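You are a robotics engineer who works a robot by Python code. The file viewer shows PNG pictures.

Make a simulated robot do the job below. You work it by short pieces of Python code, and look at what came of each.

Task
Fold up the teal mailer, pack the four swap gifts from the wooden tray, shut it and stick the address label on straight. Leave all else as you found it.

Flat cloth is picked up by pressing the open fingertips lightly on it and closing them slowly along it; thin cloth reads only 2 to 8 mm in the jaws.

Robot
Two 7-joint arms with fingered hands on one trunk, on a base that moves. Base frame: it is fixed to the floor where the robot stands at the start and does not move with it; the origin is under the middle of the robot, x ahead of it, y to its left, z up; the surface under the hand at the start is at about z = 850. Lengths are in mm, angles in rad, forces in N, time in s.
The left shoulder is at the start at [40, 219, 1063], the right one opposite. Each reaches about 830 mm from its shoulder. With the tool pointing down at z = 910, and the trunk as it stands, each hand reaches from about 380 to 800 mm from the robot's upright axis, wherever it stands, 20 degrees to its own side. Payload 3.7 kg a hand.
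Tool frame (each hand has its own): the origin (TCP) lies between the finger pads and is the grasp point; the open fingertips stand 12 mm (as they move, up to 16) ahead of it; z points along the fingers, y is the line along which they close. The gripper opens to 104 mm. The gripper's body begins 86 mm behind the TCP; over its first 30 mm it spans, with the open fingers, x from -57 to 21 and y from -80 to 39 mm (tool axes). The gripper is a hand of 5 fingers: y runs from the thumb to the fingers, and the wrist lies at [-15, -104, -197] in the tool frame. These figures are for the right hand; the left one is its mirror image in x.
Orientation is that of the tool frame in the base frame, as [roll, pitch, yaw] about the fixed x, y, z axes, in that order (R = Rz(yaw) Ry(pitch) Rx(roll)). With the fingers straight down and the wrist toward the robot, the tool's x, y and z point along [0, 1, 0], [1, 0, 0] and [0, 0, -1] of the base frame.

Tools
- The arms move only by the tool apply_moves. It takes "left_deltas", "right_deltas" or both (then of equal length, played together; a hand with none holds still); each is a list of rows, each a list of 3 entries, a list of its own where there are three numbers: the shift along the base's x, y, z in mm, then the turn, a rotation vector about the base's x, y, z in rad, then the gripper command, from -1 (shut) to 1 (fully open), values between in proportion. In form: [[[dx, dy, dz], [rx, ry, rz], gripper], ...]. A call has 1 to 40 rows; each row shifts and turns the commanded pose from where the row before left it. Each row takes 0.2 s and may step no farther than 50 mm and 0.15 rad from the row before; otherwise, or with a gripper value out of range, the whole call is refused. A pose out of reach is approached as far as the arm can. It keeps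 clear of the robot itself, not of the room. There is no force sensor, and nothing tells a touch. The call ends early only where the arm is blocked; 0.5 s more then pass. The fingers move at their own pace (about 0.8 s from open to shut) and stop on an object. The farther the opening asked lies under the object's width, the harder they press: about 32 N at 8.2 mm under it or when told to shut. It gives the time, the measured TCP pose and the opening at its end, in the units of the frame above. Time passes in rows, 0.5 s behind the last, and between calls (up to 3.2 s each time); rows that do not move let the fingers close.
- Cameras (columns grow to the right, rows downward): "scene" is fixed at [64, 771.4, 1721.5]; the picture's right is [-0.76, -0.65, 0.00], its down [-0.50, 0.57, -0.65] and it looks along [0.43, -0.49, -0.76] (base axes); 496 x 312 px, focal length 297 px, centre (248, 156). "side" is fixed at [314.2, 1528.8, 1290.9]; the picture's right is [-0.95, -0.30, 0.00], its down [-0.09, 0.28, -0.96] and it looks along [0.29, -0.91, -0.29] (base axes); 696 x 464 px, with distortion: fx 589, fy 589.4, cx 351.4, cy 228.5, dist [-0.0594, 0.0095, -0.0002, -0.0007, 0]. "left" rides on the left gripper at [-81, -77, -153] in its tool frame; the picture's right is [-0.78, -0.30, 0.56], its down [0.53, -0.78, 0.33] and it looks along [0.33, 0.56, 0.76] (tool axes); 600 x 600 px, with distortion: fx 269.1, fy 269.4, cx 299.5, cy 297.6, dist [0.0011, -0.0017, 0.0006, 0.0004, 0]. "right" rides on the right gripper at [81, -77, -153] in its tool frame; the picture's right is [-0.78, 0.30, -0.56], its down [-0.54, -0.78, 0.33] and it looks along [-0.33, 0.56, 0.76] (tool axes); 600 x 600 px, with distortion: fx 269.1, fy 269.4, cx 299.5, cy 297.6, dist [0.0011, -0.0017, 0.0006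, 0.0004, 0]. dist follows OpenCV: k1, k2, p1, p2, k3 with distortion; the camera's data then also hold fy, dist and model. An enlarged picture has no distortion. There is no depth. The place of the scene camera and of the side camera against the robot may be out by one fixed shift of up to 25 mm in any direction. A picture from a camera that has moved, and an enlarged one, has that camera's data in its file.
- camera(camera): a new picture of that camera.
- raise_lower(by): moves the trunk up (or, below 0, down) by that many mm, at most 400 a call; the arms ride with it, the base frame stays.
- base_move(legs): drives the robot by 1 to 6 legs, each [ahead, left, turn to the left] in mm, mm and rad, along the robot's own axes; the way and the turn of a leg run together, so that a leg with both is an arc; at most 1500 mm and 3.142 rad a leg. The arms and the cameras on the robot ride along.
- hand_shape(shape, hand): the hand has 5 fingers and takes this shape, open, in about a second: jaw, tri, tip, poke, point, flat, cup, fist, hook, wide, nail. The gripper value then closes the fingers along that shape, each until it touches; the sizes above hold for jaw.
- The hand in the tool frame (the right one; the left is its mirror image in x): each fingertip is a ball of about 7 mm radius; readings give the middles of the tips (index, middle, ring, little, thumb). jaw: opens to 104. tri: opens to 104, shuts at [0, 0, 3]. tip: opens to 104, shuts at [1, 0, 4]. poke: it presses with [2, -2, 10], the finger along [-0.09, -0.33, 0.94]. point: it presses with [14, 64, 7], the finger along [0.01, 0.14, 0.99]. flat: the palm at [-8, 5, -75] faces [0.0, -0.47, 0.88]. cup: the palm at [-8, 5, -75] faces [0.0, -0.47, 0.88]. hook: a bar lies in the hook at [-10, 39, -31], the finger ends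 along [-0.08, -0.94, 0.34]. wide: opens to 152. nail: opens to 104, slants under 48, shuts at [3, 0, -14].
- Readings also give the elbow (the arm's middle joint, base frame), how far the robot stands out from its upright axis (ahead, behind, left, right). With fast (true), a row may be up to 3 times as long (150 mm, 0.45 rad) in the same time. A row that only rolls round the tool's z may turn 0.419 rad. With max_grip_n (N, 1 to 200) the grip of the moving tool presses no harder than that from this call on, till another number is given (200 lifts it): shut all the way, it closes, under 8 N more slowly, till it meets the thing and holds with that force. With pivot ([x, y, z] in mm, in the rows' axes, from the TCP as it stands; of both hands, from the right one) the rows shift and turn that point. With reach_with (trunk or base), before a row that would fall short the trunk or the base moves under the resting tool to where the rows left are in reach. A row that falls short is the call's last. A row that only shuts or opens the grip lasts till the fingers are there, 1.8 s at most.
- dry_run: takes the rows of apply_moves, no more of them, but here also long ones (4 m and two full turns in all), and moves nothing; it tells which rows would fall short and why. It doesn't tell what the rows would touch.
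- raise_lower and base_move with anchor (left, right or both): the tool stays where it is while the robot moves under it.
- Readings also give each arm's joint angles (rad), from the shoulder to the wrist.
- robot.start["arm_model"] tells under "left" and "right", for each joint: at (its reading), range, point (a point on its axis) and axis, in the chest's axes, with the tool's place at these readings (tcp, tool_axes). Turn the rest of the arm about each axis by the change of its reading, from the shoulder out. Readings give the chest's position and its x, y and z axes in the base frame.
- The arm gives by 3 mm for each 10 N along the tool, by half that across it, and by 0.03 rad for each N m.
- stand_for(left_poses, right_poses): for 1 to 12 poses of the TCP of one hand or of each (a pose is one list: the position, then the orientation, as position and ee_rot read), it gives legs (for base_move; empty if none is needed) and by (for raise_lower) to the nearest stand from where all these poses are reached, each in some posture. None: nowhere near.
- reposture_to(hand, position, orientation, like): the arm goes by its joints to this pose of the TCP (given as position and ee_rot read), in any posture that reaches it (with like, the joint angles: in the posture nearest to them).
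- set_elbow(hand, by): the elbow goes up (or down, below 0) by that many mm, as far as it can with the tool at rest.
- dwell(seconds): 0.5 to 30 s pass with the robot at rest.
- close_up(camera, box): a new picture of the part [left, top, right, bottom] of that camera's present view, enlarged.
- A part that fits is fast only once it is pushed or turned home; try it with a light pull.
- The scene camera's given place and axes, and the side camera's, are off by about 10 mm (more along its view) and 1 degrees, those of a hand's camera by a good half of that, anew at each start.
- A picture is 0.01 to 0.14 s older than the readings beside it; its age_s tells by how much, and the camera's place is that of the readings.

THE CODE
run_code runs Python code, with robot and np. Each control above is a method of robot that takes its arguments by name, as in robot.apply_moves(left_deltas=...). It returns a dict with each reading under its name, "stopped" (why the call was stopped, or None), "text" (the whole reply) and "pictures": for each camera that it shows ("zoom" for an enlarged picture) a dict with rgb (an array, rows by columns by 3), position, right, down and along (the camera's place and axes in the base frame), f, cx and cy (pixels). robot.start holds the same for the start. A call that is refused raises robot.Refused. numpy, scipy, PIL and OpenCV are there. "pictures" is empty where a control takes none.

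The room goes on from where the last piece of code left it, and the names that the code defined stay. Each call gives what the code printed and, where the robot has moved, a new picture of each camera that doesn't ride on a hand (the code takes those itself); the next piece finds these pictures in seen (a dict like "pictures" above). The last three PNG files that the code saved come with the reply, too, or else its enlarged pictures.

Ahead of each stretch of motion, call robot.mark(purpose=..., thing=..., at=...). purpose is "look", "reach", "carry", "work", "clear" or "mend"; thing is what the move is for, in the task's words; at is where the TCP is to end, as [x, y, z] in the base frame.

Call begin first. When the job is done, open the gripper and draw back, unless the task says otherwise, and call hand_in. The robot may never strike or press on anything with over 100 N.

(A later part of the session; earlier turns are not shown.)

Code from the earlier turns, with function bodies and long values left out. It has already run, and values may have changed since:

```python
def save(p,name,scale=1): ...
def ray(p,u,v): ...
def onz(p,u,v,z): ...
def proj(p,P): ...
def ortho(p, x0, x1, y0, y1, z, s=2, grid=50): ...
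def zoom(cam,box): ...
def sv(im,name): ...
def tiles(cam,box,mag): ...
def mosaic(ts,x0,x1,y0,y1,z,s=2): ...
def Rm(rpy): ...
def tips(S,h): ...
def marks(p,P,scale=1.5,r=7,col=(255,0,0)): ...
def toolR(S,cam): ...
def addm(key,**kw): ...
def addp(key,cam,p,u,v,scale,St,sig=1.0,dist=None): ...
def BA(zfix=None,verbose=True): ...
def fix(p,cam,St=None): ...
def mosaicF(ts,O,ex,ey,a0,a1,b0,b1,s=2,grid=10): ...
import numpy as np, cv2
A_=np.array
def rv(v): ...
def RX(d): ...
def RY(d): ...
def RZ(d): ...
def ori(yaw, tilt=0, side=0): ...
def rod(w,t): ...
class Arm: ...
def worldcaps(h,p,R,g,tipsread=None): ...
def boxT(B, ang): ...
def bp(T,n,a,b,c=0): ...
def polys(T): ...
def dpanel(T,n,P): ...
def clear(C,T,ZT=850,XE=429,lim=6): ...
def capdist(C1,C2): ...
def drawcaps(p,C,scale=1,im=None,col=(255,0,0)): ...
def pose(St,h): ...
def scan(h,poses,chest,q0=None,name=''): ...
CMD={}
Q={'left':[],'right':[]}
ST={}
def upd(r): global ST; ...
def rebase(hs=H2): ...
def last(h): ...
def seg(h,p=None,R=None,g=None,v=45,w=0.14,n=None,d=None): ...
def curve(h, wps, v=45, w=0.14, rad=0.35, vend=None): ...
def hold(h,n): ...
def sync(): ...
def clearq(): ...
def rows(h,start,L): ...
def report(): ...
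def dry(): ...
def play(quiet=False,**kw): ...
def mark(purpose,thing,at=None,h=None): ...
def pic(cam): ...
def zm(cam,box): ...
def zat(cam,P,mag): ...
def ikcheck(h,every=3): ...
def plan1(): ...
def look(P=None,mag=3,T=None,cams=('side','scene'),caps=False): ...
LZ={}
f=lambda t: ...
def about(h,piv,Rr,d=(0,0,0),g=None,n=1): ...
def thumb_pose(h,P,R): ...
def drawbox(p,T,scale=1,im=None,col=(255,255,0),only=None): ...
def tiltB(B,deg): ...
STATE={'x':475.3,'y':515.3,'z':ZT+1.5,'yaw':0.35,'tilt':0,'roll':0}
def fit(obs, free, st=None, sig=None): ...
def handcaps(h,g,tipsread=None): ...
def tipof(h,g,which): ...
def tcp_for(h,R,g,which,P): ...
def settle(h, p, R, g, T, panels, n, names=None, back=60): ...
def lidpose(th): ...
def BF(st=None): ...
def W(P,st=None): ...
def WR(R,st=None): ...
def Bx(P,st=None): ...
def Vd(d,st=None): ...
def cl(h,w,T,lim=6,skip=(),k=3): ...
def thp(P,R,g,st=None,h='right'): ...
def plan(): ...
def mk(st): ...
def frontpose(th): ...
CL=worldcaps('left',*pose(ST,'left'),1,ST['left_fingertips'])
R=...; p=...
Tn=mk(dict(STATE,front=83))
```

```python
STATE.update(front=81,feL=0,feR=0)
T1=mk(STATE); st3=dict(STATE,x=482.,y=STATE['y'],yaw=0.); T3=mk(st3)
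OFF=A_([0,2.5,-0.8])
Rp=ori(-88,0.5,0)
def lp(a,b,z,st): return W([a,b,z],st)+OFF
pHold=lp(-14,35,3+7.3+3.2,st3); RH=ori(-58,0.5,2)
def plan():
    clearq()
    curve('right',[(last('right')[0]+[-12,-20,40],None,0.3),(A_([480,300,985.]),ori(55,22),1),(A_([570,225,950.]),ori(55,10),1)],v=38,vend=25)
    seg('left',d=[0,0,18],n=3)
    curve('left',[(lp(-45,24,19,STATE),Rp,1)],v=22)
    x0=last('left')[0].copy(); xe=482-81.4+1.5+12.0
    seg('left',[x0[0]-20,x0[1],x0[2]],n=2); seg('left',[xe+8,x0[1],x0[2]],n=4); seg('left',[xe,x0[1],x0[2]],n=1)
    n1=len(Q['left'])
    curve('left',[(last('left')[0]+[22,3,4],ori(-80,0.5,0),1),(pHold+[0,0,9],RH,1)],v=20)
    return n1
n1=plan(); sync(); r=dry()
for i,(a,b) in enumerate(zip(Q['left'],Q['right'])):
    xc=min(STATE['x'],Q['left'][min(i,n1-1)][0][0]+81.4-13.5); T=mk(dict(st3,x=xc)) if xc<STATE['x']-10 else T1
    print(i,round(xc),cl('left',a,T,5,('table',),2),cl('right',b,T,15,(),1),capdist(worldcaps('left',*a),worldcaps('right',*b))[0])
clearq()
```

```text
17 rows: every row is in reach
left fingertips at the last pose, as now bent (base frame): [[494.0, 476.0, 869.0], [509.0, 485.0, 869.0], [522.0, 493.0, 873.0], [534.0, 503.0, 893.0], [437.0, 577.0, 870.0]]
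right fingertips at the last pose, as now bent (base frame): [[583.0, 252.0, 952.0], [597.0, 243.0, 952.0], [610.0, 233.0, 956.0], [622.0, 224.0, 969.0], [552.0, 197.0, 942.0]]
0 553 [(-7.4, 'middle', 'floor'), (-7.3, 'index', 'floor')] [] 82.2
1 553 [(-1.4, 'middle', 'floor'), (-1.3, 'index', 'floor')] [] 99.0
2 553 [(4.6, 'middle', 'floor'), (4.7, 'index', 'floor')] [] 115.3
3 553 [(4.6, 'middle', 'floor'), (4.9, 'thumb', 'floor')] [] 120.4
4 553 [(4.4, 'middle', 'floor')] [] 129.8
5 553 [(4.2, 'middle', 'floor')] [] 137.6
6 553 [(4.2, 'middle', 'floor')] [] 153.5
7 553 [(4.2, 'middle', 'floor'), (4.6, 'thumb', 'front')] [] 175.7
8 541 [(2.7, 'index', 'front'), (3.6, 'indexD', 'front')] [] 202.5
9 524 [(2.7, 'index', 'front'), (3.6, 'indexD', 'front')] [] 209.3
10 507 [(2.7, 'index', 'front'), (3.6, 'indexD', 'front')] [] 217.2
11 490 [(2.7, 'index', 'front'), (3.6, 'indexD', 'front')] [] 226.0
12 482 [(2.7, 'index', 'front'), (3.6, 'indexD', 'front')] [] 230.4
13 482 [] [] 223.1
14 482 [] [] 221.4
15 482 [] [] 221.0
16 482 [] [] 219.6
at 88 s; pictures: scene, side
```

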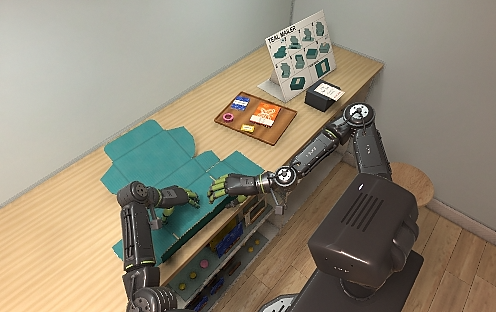

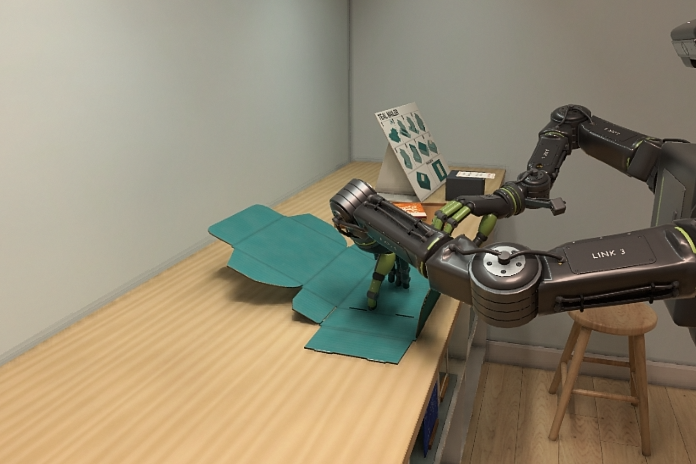

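```python
n1=plan()
for i in range(n1-2,n1): Q['left'][i]=(Q['left'][i][0]+[-2,0,0],)+Q['left'][i][1:]
mark('work','teal mailer',h='left'); play()
robot.mark(purpose='reach',thing='teal mailer',at=[640,270,900])
r=robot.hand_shape(shape='flat',hand='right'); upd(r); report(); print(ST['right_fingertips'])
sv(look([540,450,900],1.8,T3),'a.png'); sv(look(None,1,T3,('left','right')),'b.png')
sv(look(pose(ST,'right')[0]+[20,30,40],4.5),'c.png')
```

```text
l at [468.1 529.3 870.2] off [ 0.1 -0.6 -1. ] [ 0.1 -0.3 -0.2] w 103.1 q [ 1.24  0.56 -1.15  1.9   1.21 -1.25  0.2 ] elb [302.3, 882.8, 980.6]
r at [570.3 221.6 950.9] off [ 0.3 -3.4  0.9] [ 0.3  0.2 -0.2] w 102.9 q [ 1.57  1.04 -1.36  1.38  2.03 -1.11 -0.68] elb [223.0, 23.7, 1067.2]
t 95.2 stopped None chest [4.3, 501.3, 1062.5]
l at [468.  529.4 870.1] off [ 0.  -0.5 -1.1] [ 0.2 -0.2 -0.2] w 103.1 q [ 1.24  0.56 -1.15  1.9   1.21 -1.25  0.2 ] elb [302.3, 882.8, 980.6]
r at [570.3 221.7 951.1] off [ 0.3 -3.3  1.1] [ 0.3  0.2 -0.2] w 0.0 q [ 1.57  1.04 -1.36  1.38  2.03 -1.11 -0.68] elb [223.0, 23.7, 1067.2]
t 96.1 stopped None chest [4.3, 501.4, 1062.5]
[[11.5, 90.1, -16.3], [-10.1, 103.0, -17.3], [-32.0, 93.9, -19.4], [-53.8, 72.9, -32.2], [47.4, 52.4, -45.2]]
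at 96 s; pictures: scene, side, a.png, b.png, c.png
```

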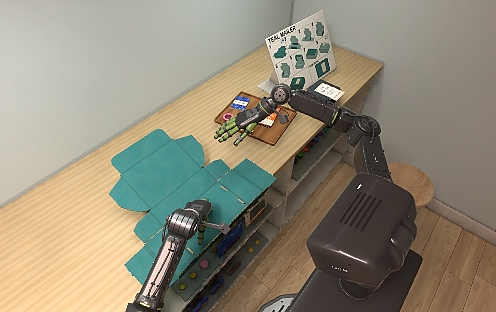

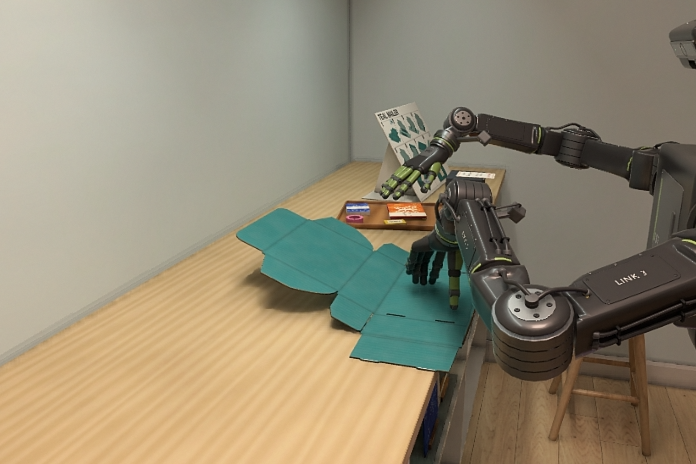

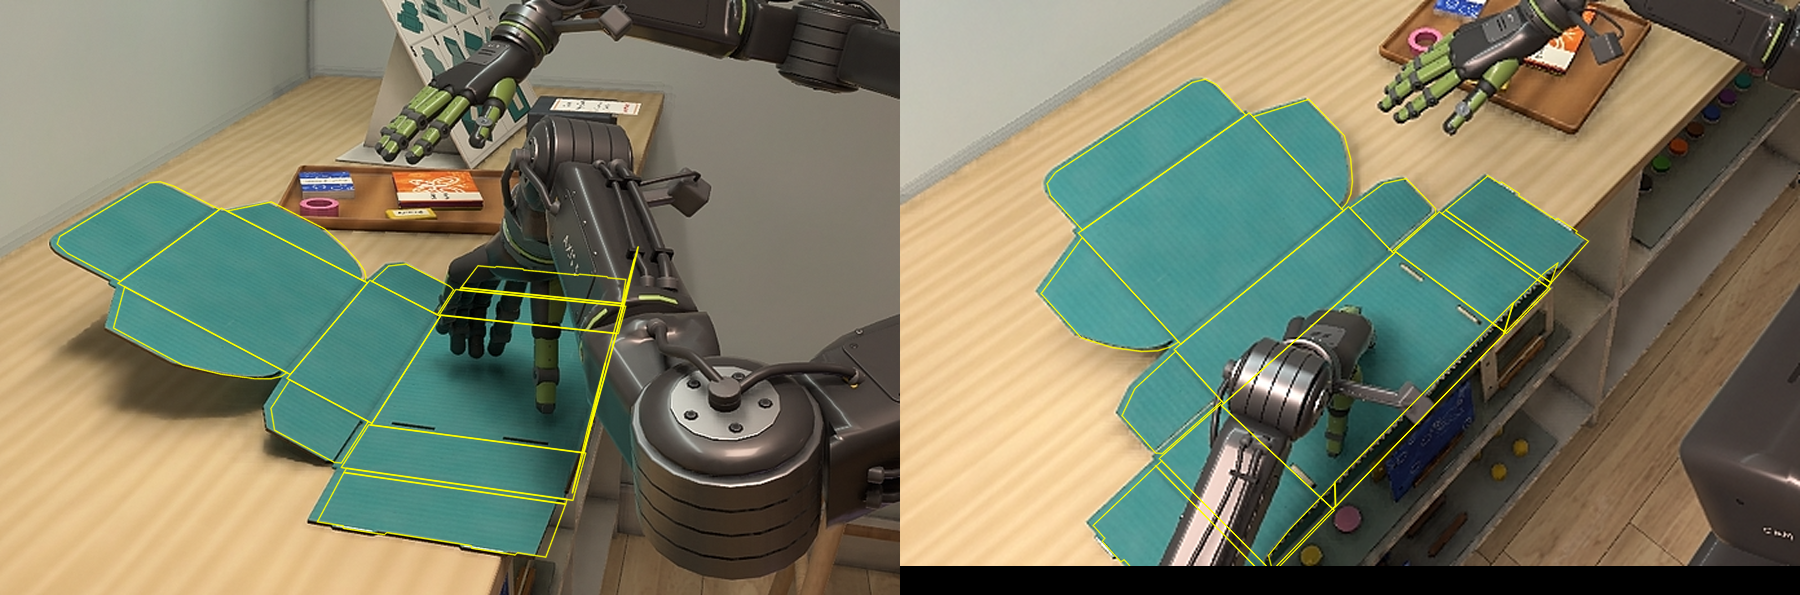

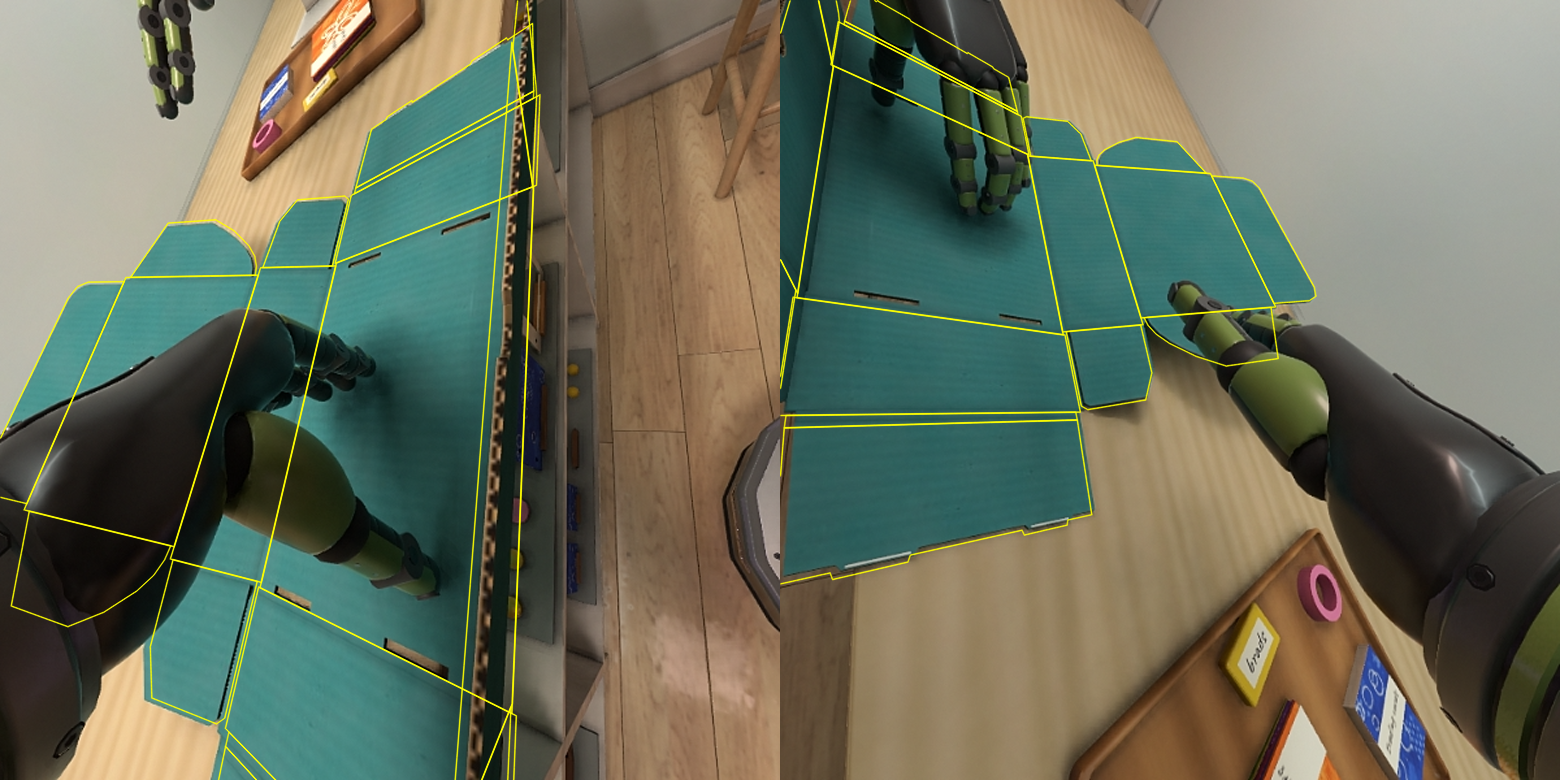

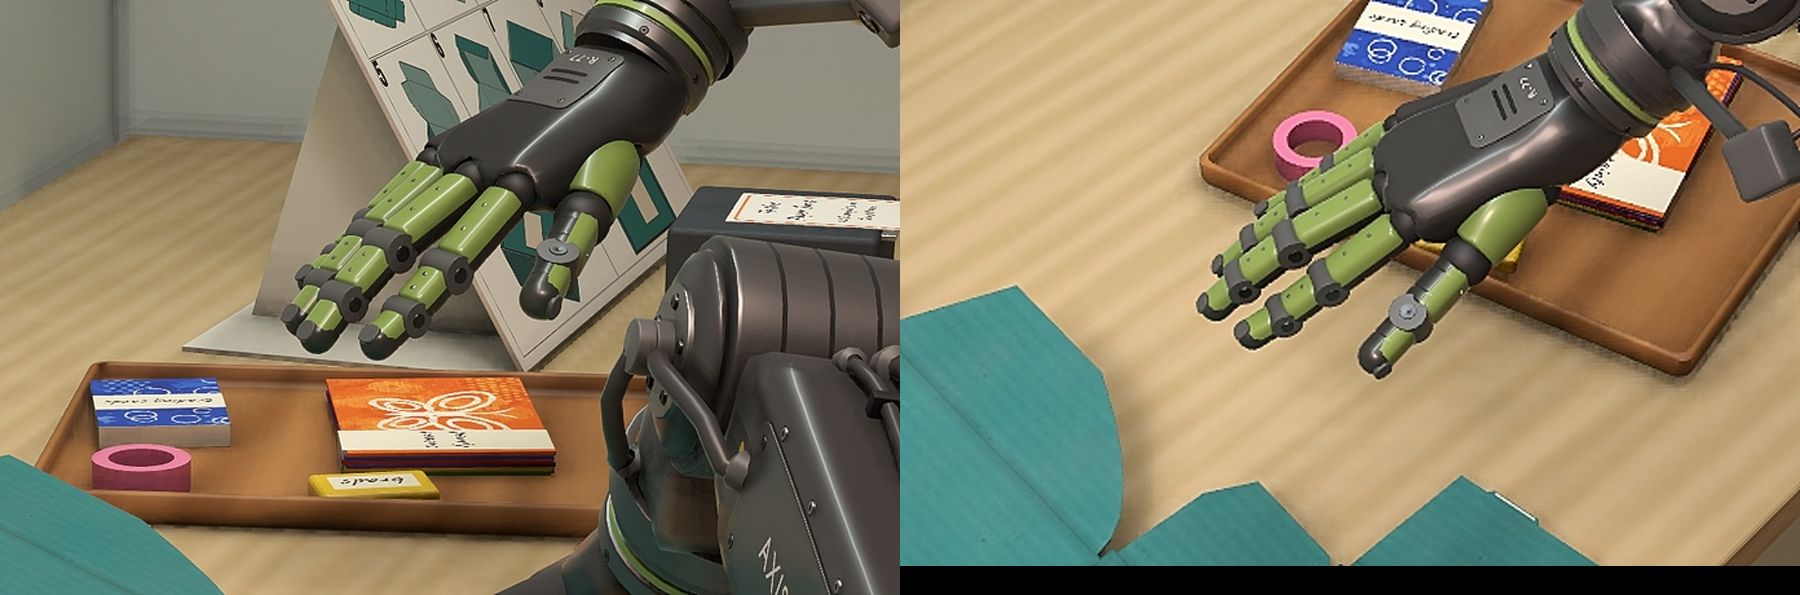

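```python
st=fit([('side',307,519,'inL',76,280.6),('side',264,424,'beL',138.5,200),('side',105,327,'flL',286,180),('side',392,423,'floor',60,119),('side',547,441,'floor',-60,119),
 ('scene',136,290,'flL',286,180),('scene',409,99,'flR',286,-180),('scene',586,176,'inR',76,-280.6),('scene',685,238,'inR',-76,-280.6),('scene',186,522,'inL',76,280.6),
 ('left',445,674,'floor',-60,119.2),('left',387,642,'floor',-26.5,119.2),('left',489,216,'floor',-60,-119.2),('left',350,266,'floor',60,-119.2),('right',75,294,'floor',-60,-119.2),('right',261,322,'floor',60,-119.2),('right',313,512,'inR',76,-280.6)],['x','y','yaw','back'],st3)
STATE.update(st)
handcaps_jaw=handcaps
TF=A_(ST['right_fingertips'],float)
def handcaps(h,g,tipsread=None):
    if SHAPE[h]=='jaw': return handcaps_jaw(h,g,tipsread)
    mcp=[A_([9,22,-87.]),A_([-11,26,-92.]),A_([-29,23,-87.]),A_([-45,16,-82.])]; C=[]
    for i,n in enumerate(['index','middle','ring','little']):
        m,t=mcp[i],TF[i]; d=t-m; dn=A_([0,d[2],-d[1]]); dn/=np.linalg.norm(dn); pip=m+d*0.53+dn*3; dip=m+d*0.82+dn*2
        C+=[(n,t,dip,7.5),(n+'D',dip,pip,8.5),(n+'P',pip,m,9.5),(n+'M',m,A_([m[0]*0.8-3,-45,-128.]),15.)]
    t=TF[4]; b=A_([10,-35,-106.]); m=A_([33,4,-80.]); ip=m+(t-m)*0.62+[3,0,0]
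    C+=[('thumb',t,ip,7.5),('thumbD',ip,m,9.5),('thumbB',m+(b-m)*0.3,b,16.)]+handcaps_jaw('right',1)[-4:]
    if h=='left': C=[(n,a*[-1,1,1],b*[-1,1,1],r) for n,a,b,r in C]
    return C
SHAPE={'left':'jaw','right':'flat'}
sv(np.hstack([drawcaps(LZ[c][0],worldcaps('right',*pose(ST,'right'),1),LZ[c][1])[:560] for c in('side','scene')]) if False else look(pose(ST,'right')[0]+[20,30,40],4.5,caps=True),'a.png')
def backpose(th,r=None,b=None):
    u=np.clip((th-23)/50,0,1); T=mk(dict(STATE,back=th)); R=WR(RY(-(16-6*u))@ori(60+27*u,20-4*u))
    r=135+30*u if r is None else r; b=-178+66*u if b is None else b
    p=tcp_for('right',R,1,'thumb',bp(T,'lid',81.4+r,b,-9)); p,s=settle('right',p,R,1,T,['flR','lid','beR','back'],T['lid'][0][:,2],None,70)
    return p,R,T,s
clearq()
for th in (23,30,40,50,60,70,85,100,112,120):
    p,R,T,s=backpose(th); Q['right'].append((p,R,1)); print(th,round(s,1),cl('right',(p,R,1),T,8,(),4),capdist(worldcaps('left',pHold,RH,1),worldcaps('right',p,R,1))[0],cl('left',(pHold,RH,1),T,10,('floor','table'),1))
ikcheck('right',1); clearq()
```

```text
{'x': 486.7, 'y': 491.8, 'yaw': -0.7, 'back': 81.8} res [200.7 147.3  23.5 180.6 190.4 253.1  67.5 143.7 193.  374.7   3.6   4.1   4.1   4.2   1.1   3.    2.6]
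23 -2.4 [(0.0, 'middleD', 'flR'), (0.1, 'thumb', 'flR'), (0.6, 'indexD', 'flR'), (2.9, 'indexP', 'flR')] 234.2 []
30 1.4 [(0.0, 'thumb', 'flR'), (1.1, 'indexP', 'flR'), (2.6, 'middleP', 'flR'), (3.4, 'indexD', 'flR')] 228.2 []
40 9.3 [(0.0, 'thumbD', 'flR'), (3.2, 'thumb', 'flR'), (6.1, 'indexP', 'flR')] 220.2 []
50 10.8 [(-0.1, 'thumbD', 'flR'), (2.5, 'indexM', 'flR'), (4.9, 'thumb', 'flR'), (7.1, 'indexP', 'flR')] 208.8 []
60 8.4 [(-0.0, 'thumbD', 'flR'), (3.9, 'thumb', 'flR'), (4.1, 'indexM', 'flR'), (7.7, 'thumbB', 'flR')] 193.5 []
70 4.4 [(0.0, 'thumbD', 'flR'), (1.0, 'thumbB', 'flR'), (2.0, 'thumb', 'flR'), (4.5, 'thumb', 'lid')] 177.1 []
85 2.0 [(0.0, 'thumbD', 'flR'), (1.9, 'thumb', 'flR'), (1.9, 'thumb', 'lid'), (6.7, 'thumbB', 'flR')] 151.8 []
100 0.0 [(0.0, 'thumb', 'lid'), (0.0, 'thumbD', 'flR'), (0.1, 'thumb', 'flR')] 122.2 []
112 0 [(0.0, 'thumb', 'lid'), (0.3, 'thumb', 'flR'), (1.6, 'thumbD', 'flR')] 98.1 [(0.7, 'littleM', 'lid')]
120 0 [(0.0, 'thumb', 'lid'), (0.3, 'thumb', 'flR'), (2.5, 'thumbD', 'flR')] 84.5 [(-24.7, 'wrist', 'tuck')]
0 [732. 258. 846.] [ 1.33  0.43 -0.99  0.32  2.18 -1.07 -1.68] err 0 0.00 elb [ 336.  168. 1002.] wr [622. 108. 971.]
1 [733. 268. 861.] [ 1.5   0.22 -0.92  0.03  2.09 -1.26 -1.87] err 71 0.19 elb [ 359.  230. 1051.] wr [ 643.  161. 1024.]
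2 [734. 284. 880.] [ 1.4   0.38 -0.94  0.33  2.02 -1.23 -1.6 ] err 23 0.01 elb [ 345.  181. 1022.] wr [ 635.  136. 1018.]
3 [727. 299. 904.] [ 1.54  0.24 -0.95  0.03  1.97 -1.39 -1.72] err 25 0.01 elb [ 358.  225. 1064.] wr [ 642.  150. 1049.]
4 [711. 316. 929.] [ 1.51  0.34 -0.96  0.33  1.94 -1.42 -1.55] err 25 0.01 elb [ 352.  196. 1055.] wr [ 642.  165. 1081.]
5 [689. 332. 951.] [ 1.64  0.19 -0.96  0.03  1.9  -1.57 -1.68] err 15 0.00 elb [ 359.  240. 1095.] wr [ 646.  179. 1108.]
6 [646. 338. 965.] [ 2.96 -0.4  -1.37  0.03  1.5  -2.01 -3.  ] err 650 2.46 elb [  93.  424. 1343.] wr [ 145.  530. 1612.]
7 [601. 338. 966.] [ 2.17 -0.4  -1.33  0.03  1.55 -1.91 -2.73] err 283 1.88 elb [ 277.  426. 1226.] wr [ 504.  534. 1378.]
8 [568. 339. 958.] [ 2.19 -0.4  -1.35  0.03  1.54 -2.01 -3.  ] err 287 2.11 elb [ 274.  426. 1230.] wr [ 498.  534. 1386.]
9 [546. 339. 949.] [ 2.16 -0.4  -1.39  0.03  1.52 -2.01 -3.  ] err 279 2.10 elb [ 279.  426. 1223.] wr [ 507.  534. 1374.]
at 96 s; pictures: a.png
```

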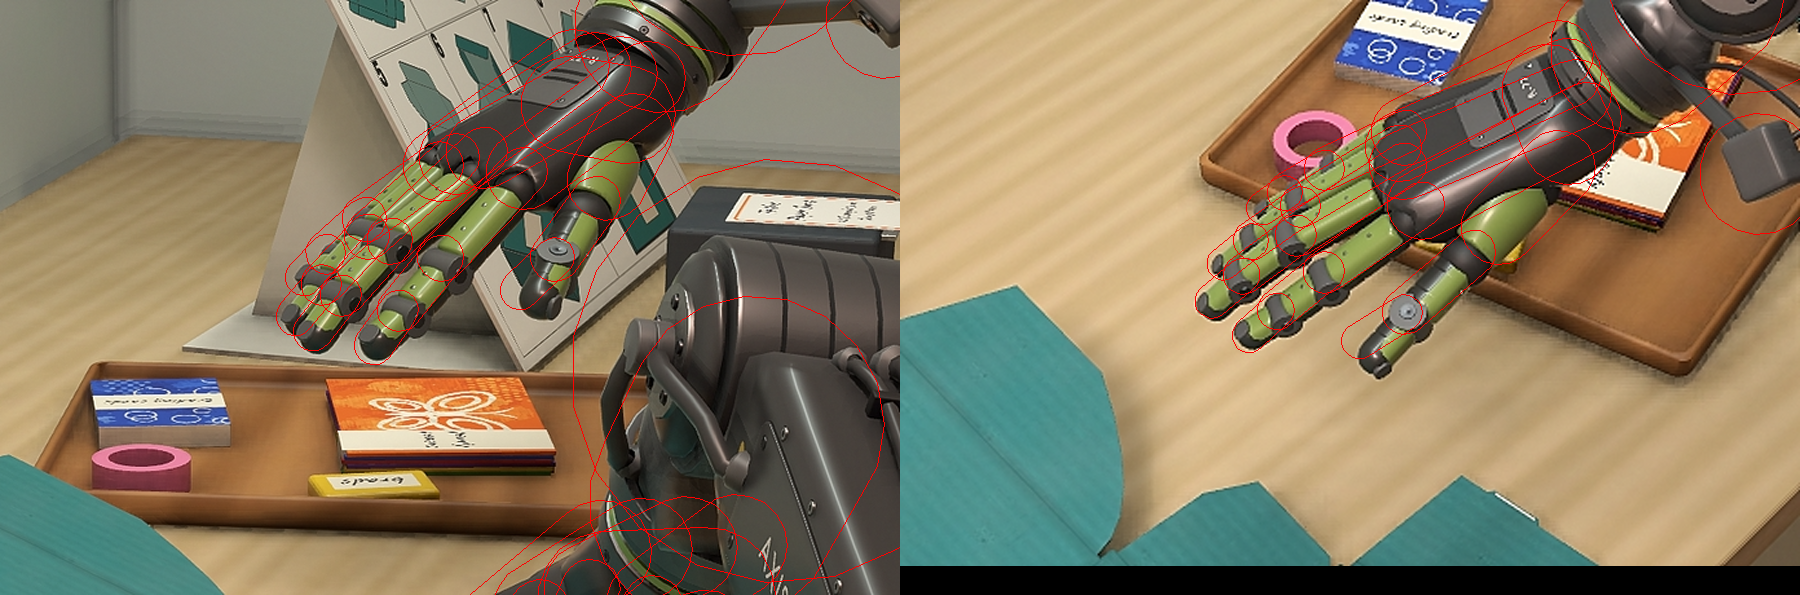

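```python
STATE.update(st3)
st=fit([('left',445,674,'floor',-60,119.2),('left',387,642,'floor',-26.5,119.2),('left',489,216,'floor',-60,-119.2),('left',350,266,'floor',60,-119.2),('right',75,294,'floor',-60,-119.2),('right',261,322,'floor',60,-119.2),('right',313,512,'inR',76,-280.6)],['x','y','yaw'],st3)
STATE.update(st); print(STATE)
TF[4]=[53,50,-45]
def backpose(th,r=None,b=None):
    u=np.clip((th-23)/52,0,1); v=np.clip((th-30)/75,0,1); T=mk(dict(STATE,back=th)); R=WR(RY(-(18-4*u))@ori(50+36*v,17-2*u))
    r=108+42*v if r is None else r; b=-160+46*u if b is None else b
    p=tcp_for('right',R,1,'thumb',bp(T,'lid',81.4+r,b,-9)); p,s=settle('right',p,R,1,T,['flR','lid','beR','back'],T['lid'][0][:,2],None,70)
    return p,R,T,s
clearq()
for th in (23,30,40,50,60,70,85,100,112,120):
    p,R,T,s=backpose(th); Q['right'].append((p,R,1)); print(th,round(s,1),cl('right',(p,R,1),T,8,(),5),capdist(worldcaps('left',pHold,RH,1),worldcaps('right',p,R,1))[0],cl('left',(pHold,RH,1),T,10,('floor','table'),1))
ikcheck('right',1); clearq()
```

```text
{'x': 486.1, 'y': 495.3, 'yaw': -0.5} res [0.6 1.9 1.9 1.9 1.8 0.2 1.2]
{'x': 486.0826201601349, 'y': 495.3016276170084, 'z': 851.0, 'yaw': -0.5195680607476256, 'tilt': 0, 'roll': 0, 'back': 22.8, 'lid': 0, 'flR': 2, 'flL': 0, 'front': 81, 'feL': 0, 'feR': 0}
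23 6.8 [(0.1, 'indexP', 'flR'), (2.0, 'middleP', 'flR'), (2.2, 'indexD', 'flR'), (2.7, 'middleD', 'flR'), (7.7, 'thumb', 'flR')] 203.1 []
30 6.3 [(-0.0, 'indexP', 'flR'), (3.8, 'middleP', 'flR'), (4.8, 'thumb', 'flR'), (6.3, 'middleD', 'flR'), (6.5, 'indexD', 'flR')] 195.7 []
40 9.8 [(0.0, 'thumbD', 'flR'), (0.6, 'indexP', 'flR'), (2.0, 'thumb', 'flR'), (7.5, 'middleP', 'flR'), (7.6, 'indexM', 'flR')] 189.6 []
50 16.6 [(0.1, 'indexM', 'flR'), (1.6, 'thumbD', 'flR'), (5.3, 'indexP', 'flR'), (7.9, 'thumb', 'flR')] 184.4 []
60 16.6 [(-0.0, 'thumbD', 'flR'), (2.7, 'indexM', 'flR'), (4.4, 'thumbB', 'flR')] 174.5 []
70 16.0 [(0.0, 'thumbB', 'flR'), (3.6, 'thumbD', 'flR')] 162.0 []
85 4.3 [(0.0, 'thumbD', 'flR'), (0.2, 'thumbB', 'flR'), (2.0, 'thumb', 'flR'), (4.1, 'thumb', 'lid')] 144.0 []
100 0 [(0.0, 'thumb', 'flR'), (-0.0, 'thumb', 'lid'), (0.4, 'thumbD', 'flR')] 122.9 []
112 0.0 [(0.0, 'thumb', 'flR'), (-0.0, 'thumb', 'lid'), (3.0, 'thumbD', 'flR')] 100.6 [(-0.0, 'littleM', 'lid')]
120 0.0 [(0.0, 'thumb', 'flR'), (-0.0, 'thumb', 'lid'), (4.0, 'thumbD', 'flR')] 87.0 [(-27.4, 'wrist', 'tuck')]
0 [706. 273. 830.] [ 1.16  0.71 -1.12  1.    2.08 -0.61 -1.23] err 0 0.00 elb [282.  92. 968.] wr [571. 144. 952.]
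1 [701. 279. 842.] [ 1.17  0.73 -1.11  1.06  1.99 -0.62 -1.12] err 0 0.00 elb [280.  87. 972.] wr [567. 150. 967.]
2 [703. 289. 861.] [ 1.21  0.67 -1.06  0.99  1.96 -0.75 -1.15] err 0 0.00 elb [293. 101. 980.] wr [582. 154. 992.]
3 [704. 300. 879.] [ 1.26  0.61 -1.02  0.91  1.93 -0.89 -1.19] err 0 0.00 elb [307. 116. 989.] wr [ 596.  160. 1016.]
4 [696. 311. 900.] [ 1.3   0.59 -1.    0.89  1.9  -1.   -1.2 ] err 0 0.00 elb [ 314.  124. 1000.] wr [ 602.  167. 1043.]
5 [683. 322. 919.] [ 1.34  0.57 -0.98  0.9   1.88 -1.1  -1.19] err 0 0.00 elb [ 319.  128. 1010.] wr [ 603.  175. 1067.]
6 [647. 332. 944.] [ 1.35  0.62 -0.95  1.04  1.88 -1.21 -1.16] err 0 0.00 elb [ 311.  114. 1015.] wr [ 585.  181. 1097.]
7 [610. 338. 955.] [ 1.34  0.66 -0.93  1.16  1.91 -1.3  -1.16] err 0 0.00 elb [ 303.  102. 1015.] wr [ 567.  186. 1113.]
8 [581. 340. 951.] [ 1.29  0.73 -0.91  1.3   1.91 -1.3  -1.12] err 0 0.00 elb [ 289.   86. 1006.] wr [ 544.  188. 1111.]
9 [561. 340. 943.] [ 1.24  0.78 -0.89  1.42  1.91 -1.27 -1.08] err 0 0.00 elb [276.  73. 997.] wr [ 525.  188. 1103.]
at 96 s; pictures: none, as the robot has not moved
```

```python
import inspect
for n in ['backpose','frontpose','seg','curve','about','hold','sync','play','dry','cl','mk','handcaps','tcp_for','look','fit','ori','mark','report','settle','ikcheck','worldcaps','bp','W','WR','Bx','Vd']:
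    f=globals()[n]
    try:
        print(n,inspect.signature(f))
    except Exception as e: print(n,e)
print(STATE)
print(CMD)
print(SHAPE)
```

```text
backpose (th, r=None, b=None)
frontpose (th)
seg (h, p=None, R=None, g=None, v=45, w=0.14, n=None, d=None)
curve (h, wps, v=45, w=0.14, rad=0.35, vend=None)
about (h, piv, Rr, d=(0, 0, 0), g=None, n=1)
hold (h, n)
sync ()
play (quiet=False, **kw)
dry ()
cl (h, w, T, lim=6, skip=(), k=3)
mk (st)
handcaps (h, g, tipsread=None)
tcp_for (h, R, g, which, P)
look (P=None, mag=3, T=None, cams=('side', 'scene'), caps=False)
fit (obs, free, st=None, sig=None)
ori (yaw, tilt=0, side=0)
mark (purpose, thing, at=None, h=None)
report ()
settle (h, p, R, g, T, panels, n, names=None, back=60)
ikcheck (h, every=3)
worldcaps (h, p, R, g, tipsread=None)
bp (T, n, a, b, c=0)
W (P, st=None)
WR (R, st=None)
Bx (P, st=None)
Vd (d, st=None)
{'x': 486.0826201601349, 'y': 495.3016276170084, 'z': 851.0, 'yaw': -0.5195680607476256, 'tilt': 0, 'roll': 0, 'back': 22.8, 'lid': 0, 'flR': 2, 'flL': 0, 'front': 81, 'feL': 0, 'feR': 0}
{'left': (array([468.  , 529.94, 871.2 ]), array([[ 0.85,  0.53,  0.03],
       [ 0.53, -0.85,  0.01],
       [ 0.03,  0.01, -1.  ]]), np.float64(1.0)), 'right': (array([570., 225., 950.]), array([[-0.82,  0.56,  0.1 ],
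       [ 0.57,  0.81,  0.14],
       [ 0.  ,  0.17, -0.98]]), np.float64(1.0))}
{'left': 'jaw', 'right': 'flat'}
at 96 s; pictures: none, as the robot has not moved
```

```python
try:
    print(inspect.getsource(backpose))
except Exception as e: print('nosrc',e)
import dis
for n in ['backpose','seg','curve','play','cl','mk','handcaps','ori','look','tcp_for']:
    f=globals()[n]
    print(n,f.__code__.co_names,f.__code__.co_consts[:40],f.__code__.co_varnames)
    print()
T=mk(STATE)
print(T.keys())
look(None,1,T,('side','scene'))
```

```text
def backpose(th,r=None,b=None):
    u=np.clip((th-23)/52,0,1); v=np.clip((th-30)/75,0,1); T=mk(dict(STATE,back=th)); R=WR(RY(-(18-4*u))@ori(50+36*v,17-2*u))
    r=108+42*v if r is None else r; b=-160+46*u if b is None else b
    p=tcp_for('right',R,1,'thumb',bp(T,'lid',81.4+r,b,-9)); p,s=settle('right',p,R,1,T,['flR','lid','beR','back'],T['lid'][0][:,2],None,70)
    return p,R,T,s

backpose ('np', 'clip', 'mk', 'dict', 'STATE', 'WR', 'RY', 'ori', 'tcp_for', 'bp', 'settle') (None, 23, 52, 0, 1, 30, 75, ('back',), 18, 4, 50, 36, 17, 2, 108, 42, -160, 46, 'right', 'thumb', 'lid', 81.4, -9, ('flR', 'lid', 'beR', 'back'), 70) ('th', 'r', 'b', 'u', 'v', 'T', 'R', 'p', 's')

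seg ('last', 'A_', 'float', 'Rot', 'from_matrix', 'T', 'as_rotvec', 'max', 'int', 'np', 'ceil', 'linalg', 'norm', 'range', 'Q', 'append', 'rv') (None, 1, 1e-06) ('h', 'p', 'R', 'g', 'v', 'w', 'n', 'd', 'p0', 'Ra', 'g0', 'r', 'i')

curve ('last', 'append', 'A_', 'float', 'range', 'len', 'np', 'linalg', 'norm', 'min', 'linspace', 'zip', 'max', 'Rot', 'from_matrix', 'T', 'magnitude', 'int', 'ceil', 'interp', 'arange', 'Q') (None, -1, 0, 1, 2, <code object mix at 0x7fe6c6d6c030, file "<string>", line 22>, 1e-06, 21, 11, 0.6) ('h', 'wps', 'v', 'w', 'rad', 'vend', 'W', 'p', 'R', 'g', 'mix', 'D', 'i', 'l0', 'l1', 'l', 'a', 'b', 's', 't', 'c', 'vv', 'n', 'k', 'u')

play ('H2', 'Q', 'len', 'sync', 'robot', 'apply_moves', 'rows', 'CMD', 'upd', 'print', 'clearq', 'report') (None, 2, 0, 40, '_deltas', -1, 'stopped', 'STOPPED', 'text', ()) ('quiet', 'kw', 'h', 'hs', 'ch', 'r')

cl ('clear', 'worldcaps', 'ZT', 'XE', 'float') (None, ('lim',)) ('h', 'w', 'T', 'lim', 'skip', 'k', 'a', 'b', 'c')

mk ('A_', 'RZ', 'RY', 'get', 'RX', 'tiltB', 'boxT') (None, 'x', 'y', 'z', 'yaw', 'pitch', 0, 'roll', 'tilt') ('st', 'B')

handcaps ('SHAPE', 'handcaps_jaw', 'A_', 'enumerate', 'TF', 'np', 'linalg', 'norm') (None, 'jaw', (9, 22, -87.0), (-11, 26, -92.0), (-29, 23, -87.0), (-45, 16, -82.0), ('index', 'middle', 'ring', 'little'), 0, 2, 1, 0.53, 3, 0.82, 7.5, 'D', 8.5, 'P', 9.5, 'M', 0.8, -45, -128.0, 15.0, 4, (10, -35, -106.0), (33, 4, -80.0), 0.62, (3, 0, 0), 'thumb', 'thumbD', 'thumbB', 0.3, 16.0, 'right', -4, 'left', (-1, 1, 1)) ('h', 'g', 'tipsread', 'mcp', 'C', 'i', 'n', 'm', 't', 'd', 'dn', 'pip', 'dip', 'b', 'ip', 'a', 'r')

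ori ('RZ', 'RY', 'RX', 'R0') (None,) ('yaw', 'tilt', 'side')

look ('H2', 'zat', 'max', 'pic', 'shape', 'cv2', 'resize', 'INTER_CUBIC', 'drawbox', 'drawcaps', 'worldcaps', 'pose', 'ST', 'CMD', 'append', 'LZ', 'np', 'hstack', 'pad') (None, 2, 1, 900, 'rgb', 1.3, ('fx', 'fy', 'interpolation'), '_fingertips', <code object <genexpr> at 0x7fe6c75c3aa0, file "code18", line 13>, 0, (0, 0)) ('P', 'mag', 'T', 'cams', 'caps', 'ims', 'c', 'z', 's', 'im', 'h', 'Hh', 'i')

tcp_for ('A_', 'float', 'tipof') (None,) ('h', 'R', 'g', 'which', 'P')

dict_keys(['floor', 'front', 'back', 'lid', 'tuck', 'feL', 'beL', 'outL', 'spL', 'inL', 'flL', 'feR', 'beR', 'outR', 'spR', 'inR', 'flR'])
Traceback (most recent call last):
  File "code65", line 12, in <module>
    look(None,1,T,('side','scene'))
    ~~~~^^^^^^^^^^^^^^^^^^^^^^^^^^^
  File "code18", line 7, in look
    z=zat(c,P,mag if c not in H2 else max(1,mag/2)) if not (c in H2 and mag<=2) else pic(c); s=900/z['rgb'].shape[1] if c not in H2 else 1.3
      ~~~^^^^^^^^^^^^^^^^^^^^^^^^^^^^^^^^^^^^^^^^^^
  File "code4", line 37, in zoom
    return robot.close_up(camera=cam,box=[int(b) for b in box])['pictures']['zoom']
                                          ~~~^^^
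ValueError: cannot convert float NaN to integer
at 96 s; pictures: none, as the robot has not moved
```

```python
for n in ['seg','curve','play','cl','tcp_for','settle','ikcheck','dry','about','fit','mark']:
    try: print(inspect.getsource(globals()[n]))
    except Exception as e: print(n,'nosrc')
T=mk(STATE)
look(W([60,0,30]),1.6,T,('side','scene'))
```

```text
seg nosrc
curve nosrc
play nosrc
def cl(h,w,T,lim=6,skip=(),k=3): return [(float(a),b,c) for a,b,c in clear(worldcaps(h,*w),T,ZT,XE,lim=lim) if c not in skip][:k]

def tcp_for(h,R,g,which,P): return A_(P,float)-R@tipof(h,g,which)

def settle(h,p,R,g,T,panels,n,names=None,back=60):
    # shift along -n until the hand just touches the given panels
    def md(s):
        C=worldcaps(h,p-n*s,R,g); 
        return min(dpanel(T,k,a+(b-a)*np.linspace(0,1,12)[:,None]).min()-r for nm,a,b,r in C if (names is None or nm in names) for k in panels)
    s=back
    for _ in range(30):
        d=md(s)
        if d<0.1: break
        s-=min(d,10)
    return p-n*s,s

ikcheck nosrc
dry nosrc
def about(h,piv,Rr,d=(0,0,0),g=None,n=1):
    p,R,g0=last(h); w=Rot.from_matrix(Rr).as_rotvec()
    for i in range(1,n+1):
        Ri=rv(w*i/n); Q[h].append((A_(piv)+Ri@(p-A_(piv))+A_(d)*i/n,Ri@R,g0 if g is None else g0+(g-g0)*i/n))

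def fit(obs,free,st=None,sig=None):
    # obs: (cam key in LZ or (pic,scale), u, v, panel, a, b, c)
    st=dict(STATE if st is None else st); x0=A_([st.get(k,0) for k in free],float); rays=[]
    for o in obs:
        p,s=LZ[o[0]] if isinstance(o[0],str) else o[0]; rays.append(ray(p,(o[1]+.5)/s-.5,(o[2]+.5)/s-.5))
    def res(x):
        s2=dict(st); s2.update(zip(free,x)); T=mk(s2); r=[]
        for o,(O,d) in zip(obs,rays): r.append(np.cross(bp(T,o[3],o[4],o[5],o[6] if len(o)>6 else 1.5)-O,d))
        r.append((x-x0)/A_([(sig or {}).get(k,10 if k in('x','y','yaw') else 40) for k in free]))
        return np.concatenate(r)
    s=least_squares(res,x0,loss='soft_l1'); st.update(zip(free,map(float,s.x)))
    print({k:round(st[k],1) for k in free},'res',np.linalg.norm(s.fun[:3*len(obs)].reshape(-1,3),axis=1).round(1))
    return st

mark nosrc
at 96 s; pictures: 259_zoom.png, 260_zoom.png
```

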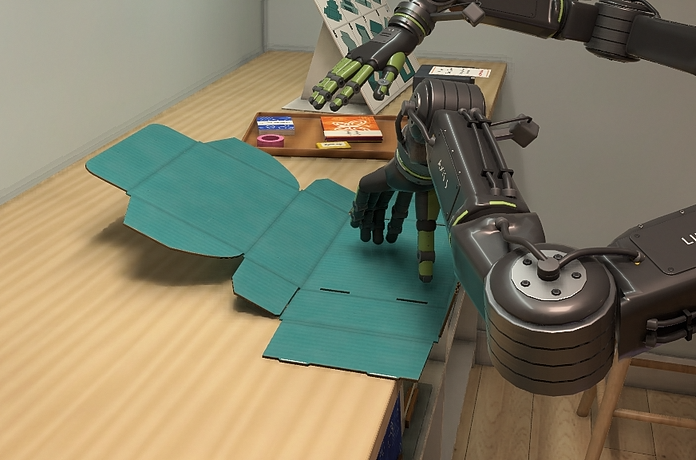

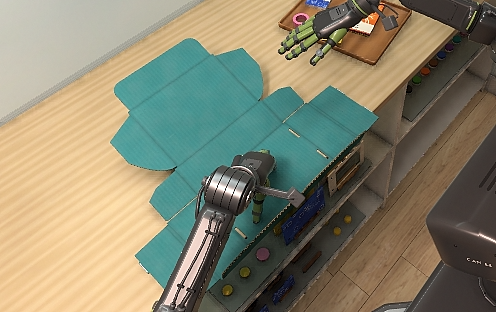

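```python
T=mk(STATE)
sv(look(W([60,0,30]),1.6,T,('side','scene')),'a.png')
for th in [23,30,40,50,60,70,80,90,100,105,110,112]:
    p,R,Tt,s=backpose(th)
    print(th,p.round(0),round(s,1),cl('right',(p,R,1),Tt,lim=5), 'L:',cl('left',(pHold,RH,1),Tt,lim=10,skip=('floor',)))
p0,R0_,T0_,s=backpose(23)
d=A_([np.cos(np.radians(50)),np.sin(np.radians(50)),0])
for k in [0,10,20,40,60,80,100,120,140]:
    for dz in [0,-4,5]:
        q=p0-d*k+A_([0,0,dz]); print(k,dz,q.round(0),cl('right',(q,R0_,1),T0_,lim=8))
print([ (n,a.round(0),b.round(0),r) for n,a,b,r in worldcaps('right',p0,R0_,1)])
```

```text
23 [706. 273. 830.] 6.8 [(0.1, 'indexP', 'flR'), (2.0, 'middleP', 'flR'), (2.2, 'indexD', 'flR')] L: [(2.1, 'middle', 'table'), (2.5, 'index', 'table'), (2.7, 'thumb', 'table')]
30 [701. 279. 842.] 6.3 [(-0.0, 'indexP', 'flR'), (3.8, 'middleP', 'flR'), (4.8, 'thumb', 'flR')] L: [(2.1, 'middle', 'table'), (2.5, 'index', 'table'), (2.7, 'thumb', 'table')]
40 [703. 289. 861.] 9.8 [(0.0, 'thumbD', 'flR'), (0.6, 'indexP', 'flR'), (2.0, 'thumb', 'flR')] L: [(2.1, 'middle', 'table'), (2.5, 'index', 'table'), (2.7, 'thumb', 'table')]
50 [704. 300. 879.] 16.6 [(0.1, 'indexM', 'flR'), (1.6, 'thumbD', 'flR')] L: [(2.1, 'middle', 'table'), (2.5, 'index', 'table'), (2.7, 'thumb', 'table')]
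60 [696. 311. 900.] 16.6 [(-0.0, 'thumbD', 'flR'), (2.7, 'indexM', 'flR'), (4.4, 'thumbB', 'flR')] L: [(2.1, 'middle', 'table'), (2.5, 'index', 'table'), (2.7, 'thumb', 'table')]
70 [683. 322. 919.] 16.0 [(0.0, 'thumbB', 'flR'), (3.6, 'thumbD', 'flR')] L: [(2.1, 'middle', 'table'), (2.5, 'index', 'table'), (2.7, 'thumb', 'table')]
80 [661. 330. 937.] 9.2 [(0.0, 'thumbB', 'flR'), (3.4, 'thumbD', 'flR')] L: [(2.1, 'middle', 'table'), (2.5, 'index', 'table'), (2.7, 'thumb', 'table')]
90 [635. 334. 949.] 2.8 [(0.0, 'thumbD', 'flR'), (2.0, 'thumb', 'flR'), (2.7, 'thumb', 'lid')] L: [(2.1, 'middle', 'table'), (2.5, 'index', 'table'), (2.7, 'thumb', 'table')]
100 [610. 338. 955.] 0 [(0.0, 'thumb', 'flR'), (-0.0, 'thumb', 'lid'), (0.4, 'thumbD', 'flR')] L: [(2.1, 'middle', 'table'), (2.5, 'index', 'table'), (2.7, 'thumb', 'table')]
105 [598. 340. 956.] 0.0 [(0.0, 'thumb', 'flR'), (-0.0, 'thumb', 'lid'), (2.0, 'thumbD', 'flR')] L: [(2.1, 'middle', 'table'), (2.5, 'index', 'table'), (2.7, 'thumb', 'table')]
110 [586. 340. 952.] 0.0 [(0.0, 'thumb', 'flR'), (-0.0, 'thumb', 'lid'), (2.7, 'thumbD', 'flR')] L: [(2.1, 'middle', 'table'), (2.5, 'index', 'table'), (2.7, 'thumb', 'table')]
112 [581. 340. 951.] 0.0 [(0.0, 'thumb', 'flR'), (-0.0, 'thumb', 'lid'), (3.0, 'thumbD', 'flR')] L: [(-0.0, 'littleM', 'lid'), (2.1, 'middle', 'table'), (2.5, 'index', 'table')]
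0 0 [706. 273. 830.] [(0.1, 'indexP', 'flR'), (2.0, 'middleP', 'flR'), (2.2, 'indexD', 'flR')]
0 -4 [706. 273. 826.] [(3.3, 'indexP', 'flR'), (4.6, 'middleP', 'flR'), (5.6, 'middleD', 'flR')]
0 5 [706. 273. 835.] [(-3.8, 'indexP', 'flR'), (-2.4, 'indexD', 'flR'), (-0.9, 'middleD', 'flR')]
10 0 [700. 265. 830.] [(3.0, 'indexP', 'flR'), (3.7, 'indexD', 'flR'), (5.5, 'middleD', 'flR')]
10 -4 [700. 265. 826.] [(6.1, 'indexP', 'flR'), (7.0, 'indexD', 'flR')]
10 5 [700. 265. 835.] [(0.0, 'indexD', 'flR'), (0.3, 'indexP', 'flR'), (1.9, 'middleD', 'flR')]
20 0 [693. 257. 830.] [(6.9, 'indexD', 'flR')]
20 -4 [693. 257. 826.] []
20 5 [693. 257. 835.] [(3.0, 'indexD', 'flR'), (4.7, 'middleD', 'flR'), (6.9, 'middle', 'flR')]
40 0 [681. 242. 830.] []
40 -4 [681. 242. 826.] []
40 5 [681. 242. 835.] []
60 0 [668. 227. 830.] []
60 -4 [668. 227. 826.] []
60 5 [668. 227. 835.] []
80 0 [655. 211. 830.] []
80 -4 [655. 211. 826.] []
80 5 [655. 211. 835.] []
100 0 [642. 196. 830.] []
100 -4 [642. 196. 826.] []
100 5 [642. 196. 835.] []
120 0 [629. 181. 830.] []
120 -4 [629. 181. 826.] []
120 5 [629. 181. 835.] []
140 0 [616. 165. 830.] []
140 -4 [616. 165. 826.] []
140 5 [616. 165. 835.] []
[('index', array([735., 342., 883.]), array([724., 331., 890.]), 7.5), ('indexD', array([724., 331., 890.]), array([704., 312., 899.]), 8.5), ('indexP', array([704., 312., 899.]), array([669., 275., 912.]), 9.5), ('indexM', array([669., 275., 912.]), array([620., 215., 916.]), 15.0), ('middle', array([757., 337., 895.]), array([744., 325., 902.]), 7.5), ('middleD', array([744., 325., 902.]), array([722., 304., 911.]), 8.5), ('middleP', array([722., 304., 911.]), array([683., 264., 923.]), 9.5), ('middleM', array([683., 264., 923.]), array([631., 204., 920.]), 15.0), ('ring', array([767., 316., 898.]), array([755.,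 305., 904.]), 7.5), ('ringD', array([755., 305., 904.]), array([734., 287., 911.]), 8.5), ('ringP', array([734., 287., 911.]), array([697., 251., 921.]), 9.5), ('ringM', array([697., 251., 921.]), array([642., 195., 924.]), 15.0), ('little', array([766., 284., 904.]), array([756., 276., 908.]), 7.5), ('littleD', array([756., 276., 908.]), array([739., 263., 913.]), 8.5), ('littleP', array([739., 263., 913.]), array([708., 237., 917.]), 9.5), ('littleM', array([708., 237., 917.]), array([651., 186., 927.]), 15.0), ('thumb', array([672., 334., 879.]), array([660., 315., 883.]), 7.5), ('thumbD', array([660., 315., 883.]), array([646., 279., 892.]), 9.5), ('thumbB', array([642., 265., 894.]), array([631., 230., 901.]), 16.0), ('heel', array([633., 216., 906.]), array([657., 195., 914.]), 20.0), ('flange', array([612., 181., 928.]), array([587., 158., 942.]), 36.0), ('wrist', array([571., 144., 952.]), array([571., 144., 952.]), 58.0), ('cam', array([522., 230., 909.]), array([522., 230., 909.]), 24.0)]
at 96 s; pictures: a.png
```

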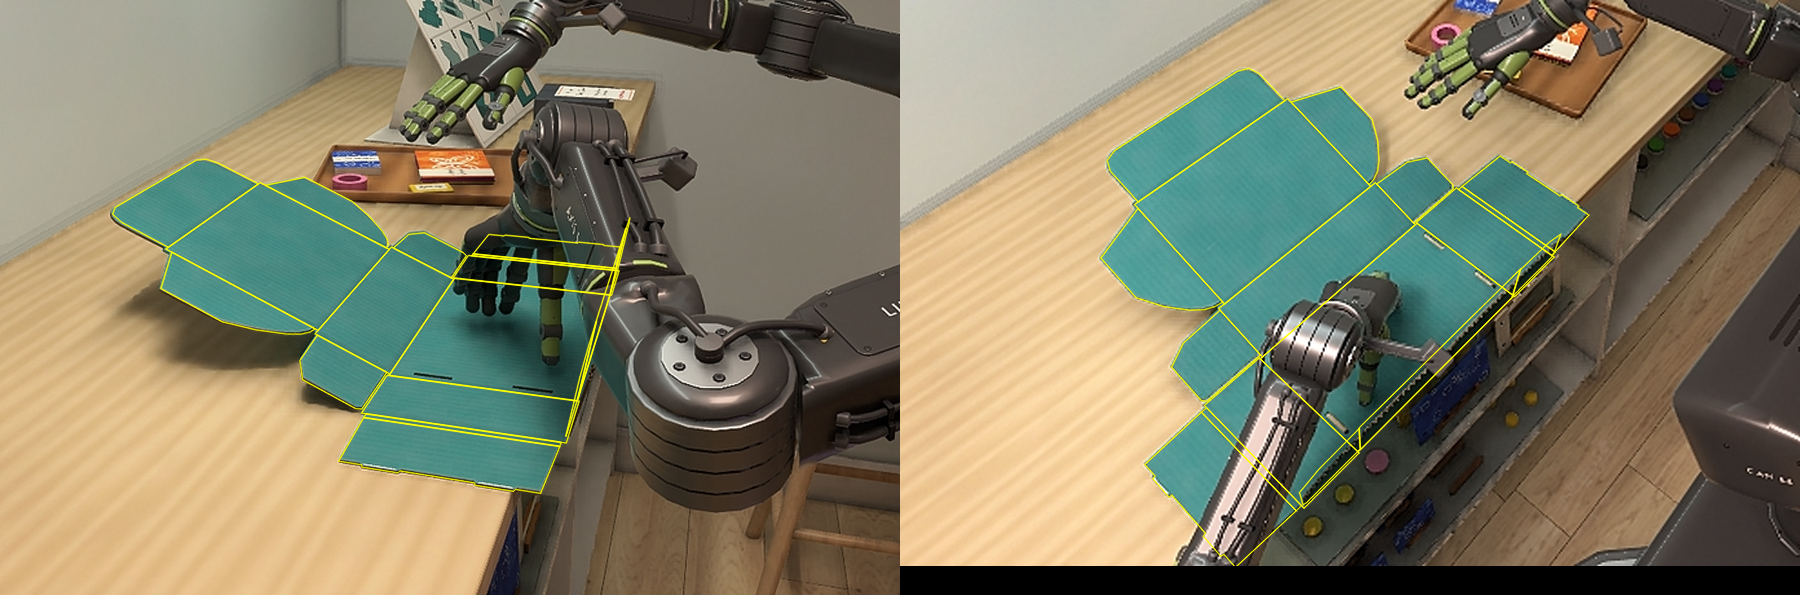

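```python
OFF=A_([0,2.5,0])
def chk(h,T,lim=6,skip=(),k=2,every=1):
    for i,w in enumerate(Q[h]):
        if i%every==0 or i==len(Q[h])-1:
            c=cl(h,w,T,lim,skip,k); 
            zmin=min(min(a[2],b[2])-r for n,a,b,r in worldcaps(h,*w))
            print(i,w[0].round(0),round(float(w[2]),2),'zmin',round(zmin),c)
clearq()
T=mk(STATE)
seg('left',pHold+[0,0,1],RH,1,n=1); seg('left',pHold-[0,0,12.5],RH,1,n=3)
curve('right',[(p0-d*55+[0,0,6]+OFF,R0_,1),(p0+[0,0,-3]+OFF,R0_,1)],v=40,vend=15)
chk('right',T,15)
print(dry())
```

```text
0 [595. 227. 921.] 1.0 zmin 951 []
1 [621. 229. 892.] 1.0 zmin 928 []
2 [646. 231. 863.] 1.0 zmin 904 [(10.0, 'middle', 'flR'), (11.9, 'index', 'flR')]
3 [673. 238. 837.] 1.0 zmin 879 [(10.3, 'index', 'flR'), (10.8, 'middle', 'flR')]
4 [694. 261. 830.] 1.0 zmin 871 [(4.7, 'indexD', 'flR'), (5.9, 'middleD', 'flR')]
5 [706. 275. 827.] 1.0 zmin 868 [(0.9, 'indexP', 'flR'), (1.8, 'middleP', 'flR')]
6 rows: every row is in reach
left fingertips at the last pose, as now bent (base frame): [[493.0, 477.0, 847.0], [509.0, 485.0, 847.0], [522.0, 493.0, 852.0], [534.0, 503.0, 871.0], [436.0, 580.0, 848.0]]
right fingertips at the last pose, as now bent (base frame): [[735.0, 341.0, 882.0], [756.0, 337.0, 893.0], [766.0, 316.0, 896.0], [766.0, 284.0, 902.0], [677.0, 332.0, 880.0]]
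{'stopped': None, 'text': 'every row is in reach\nleft fingertips at the last pose, as now bent (base frame): [[493.0, 477.0, 847.0], [509.0, 485.0, 847.0], [522.0, 493.0, 852.0], [534.0, 503.0, 871.0], [436.0, 580.0, 848.0]]\nright fingertips at the last pose, as now bent (base frame): [[735.0, 341.0, 882.0], [756.0, 337.0, 893.0], [766.0, 316.0, 896.0], [766.0, 284.0, 902.0], [677.0, 332.0, 880.0]]', 'every row is in reach': '', 'left fingertips at the last pose, as now bent (base frame)': [[493.0, 477.0, 847.0], [509.0, 485.0, 847.0], [522.0, 493.0, 852.0], [534.0, 503.0, 871.0], [436.0, 580.0, 848.0]], 'right fingertips at the last pose, as now bent (base frame)': [[735.0, 341.0, 882.0], [756.0, 337.0, 893.0], [766.0, 316.0, 896.0], [766.0, 284.0, 902.0], [677.0, 332.0, 880.0]], 'pictures': {}}
at 96 s; pictures: scene, side
```

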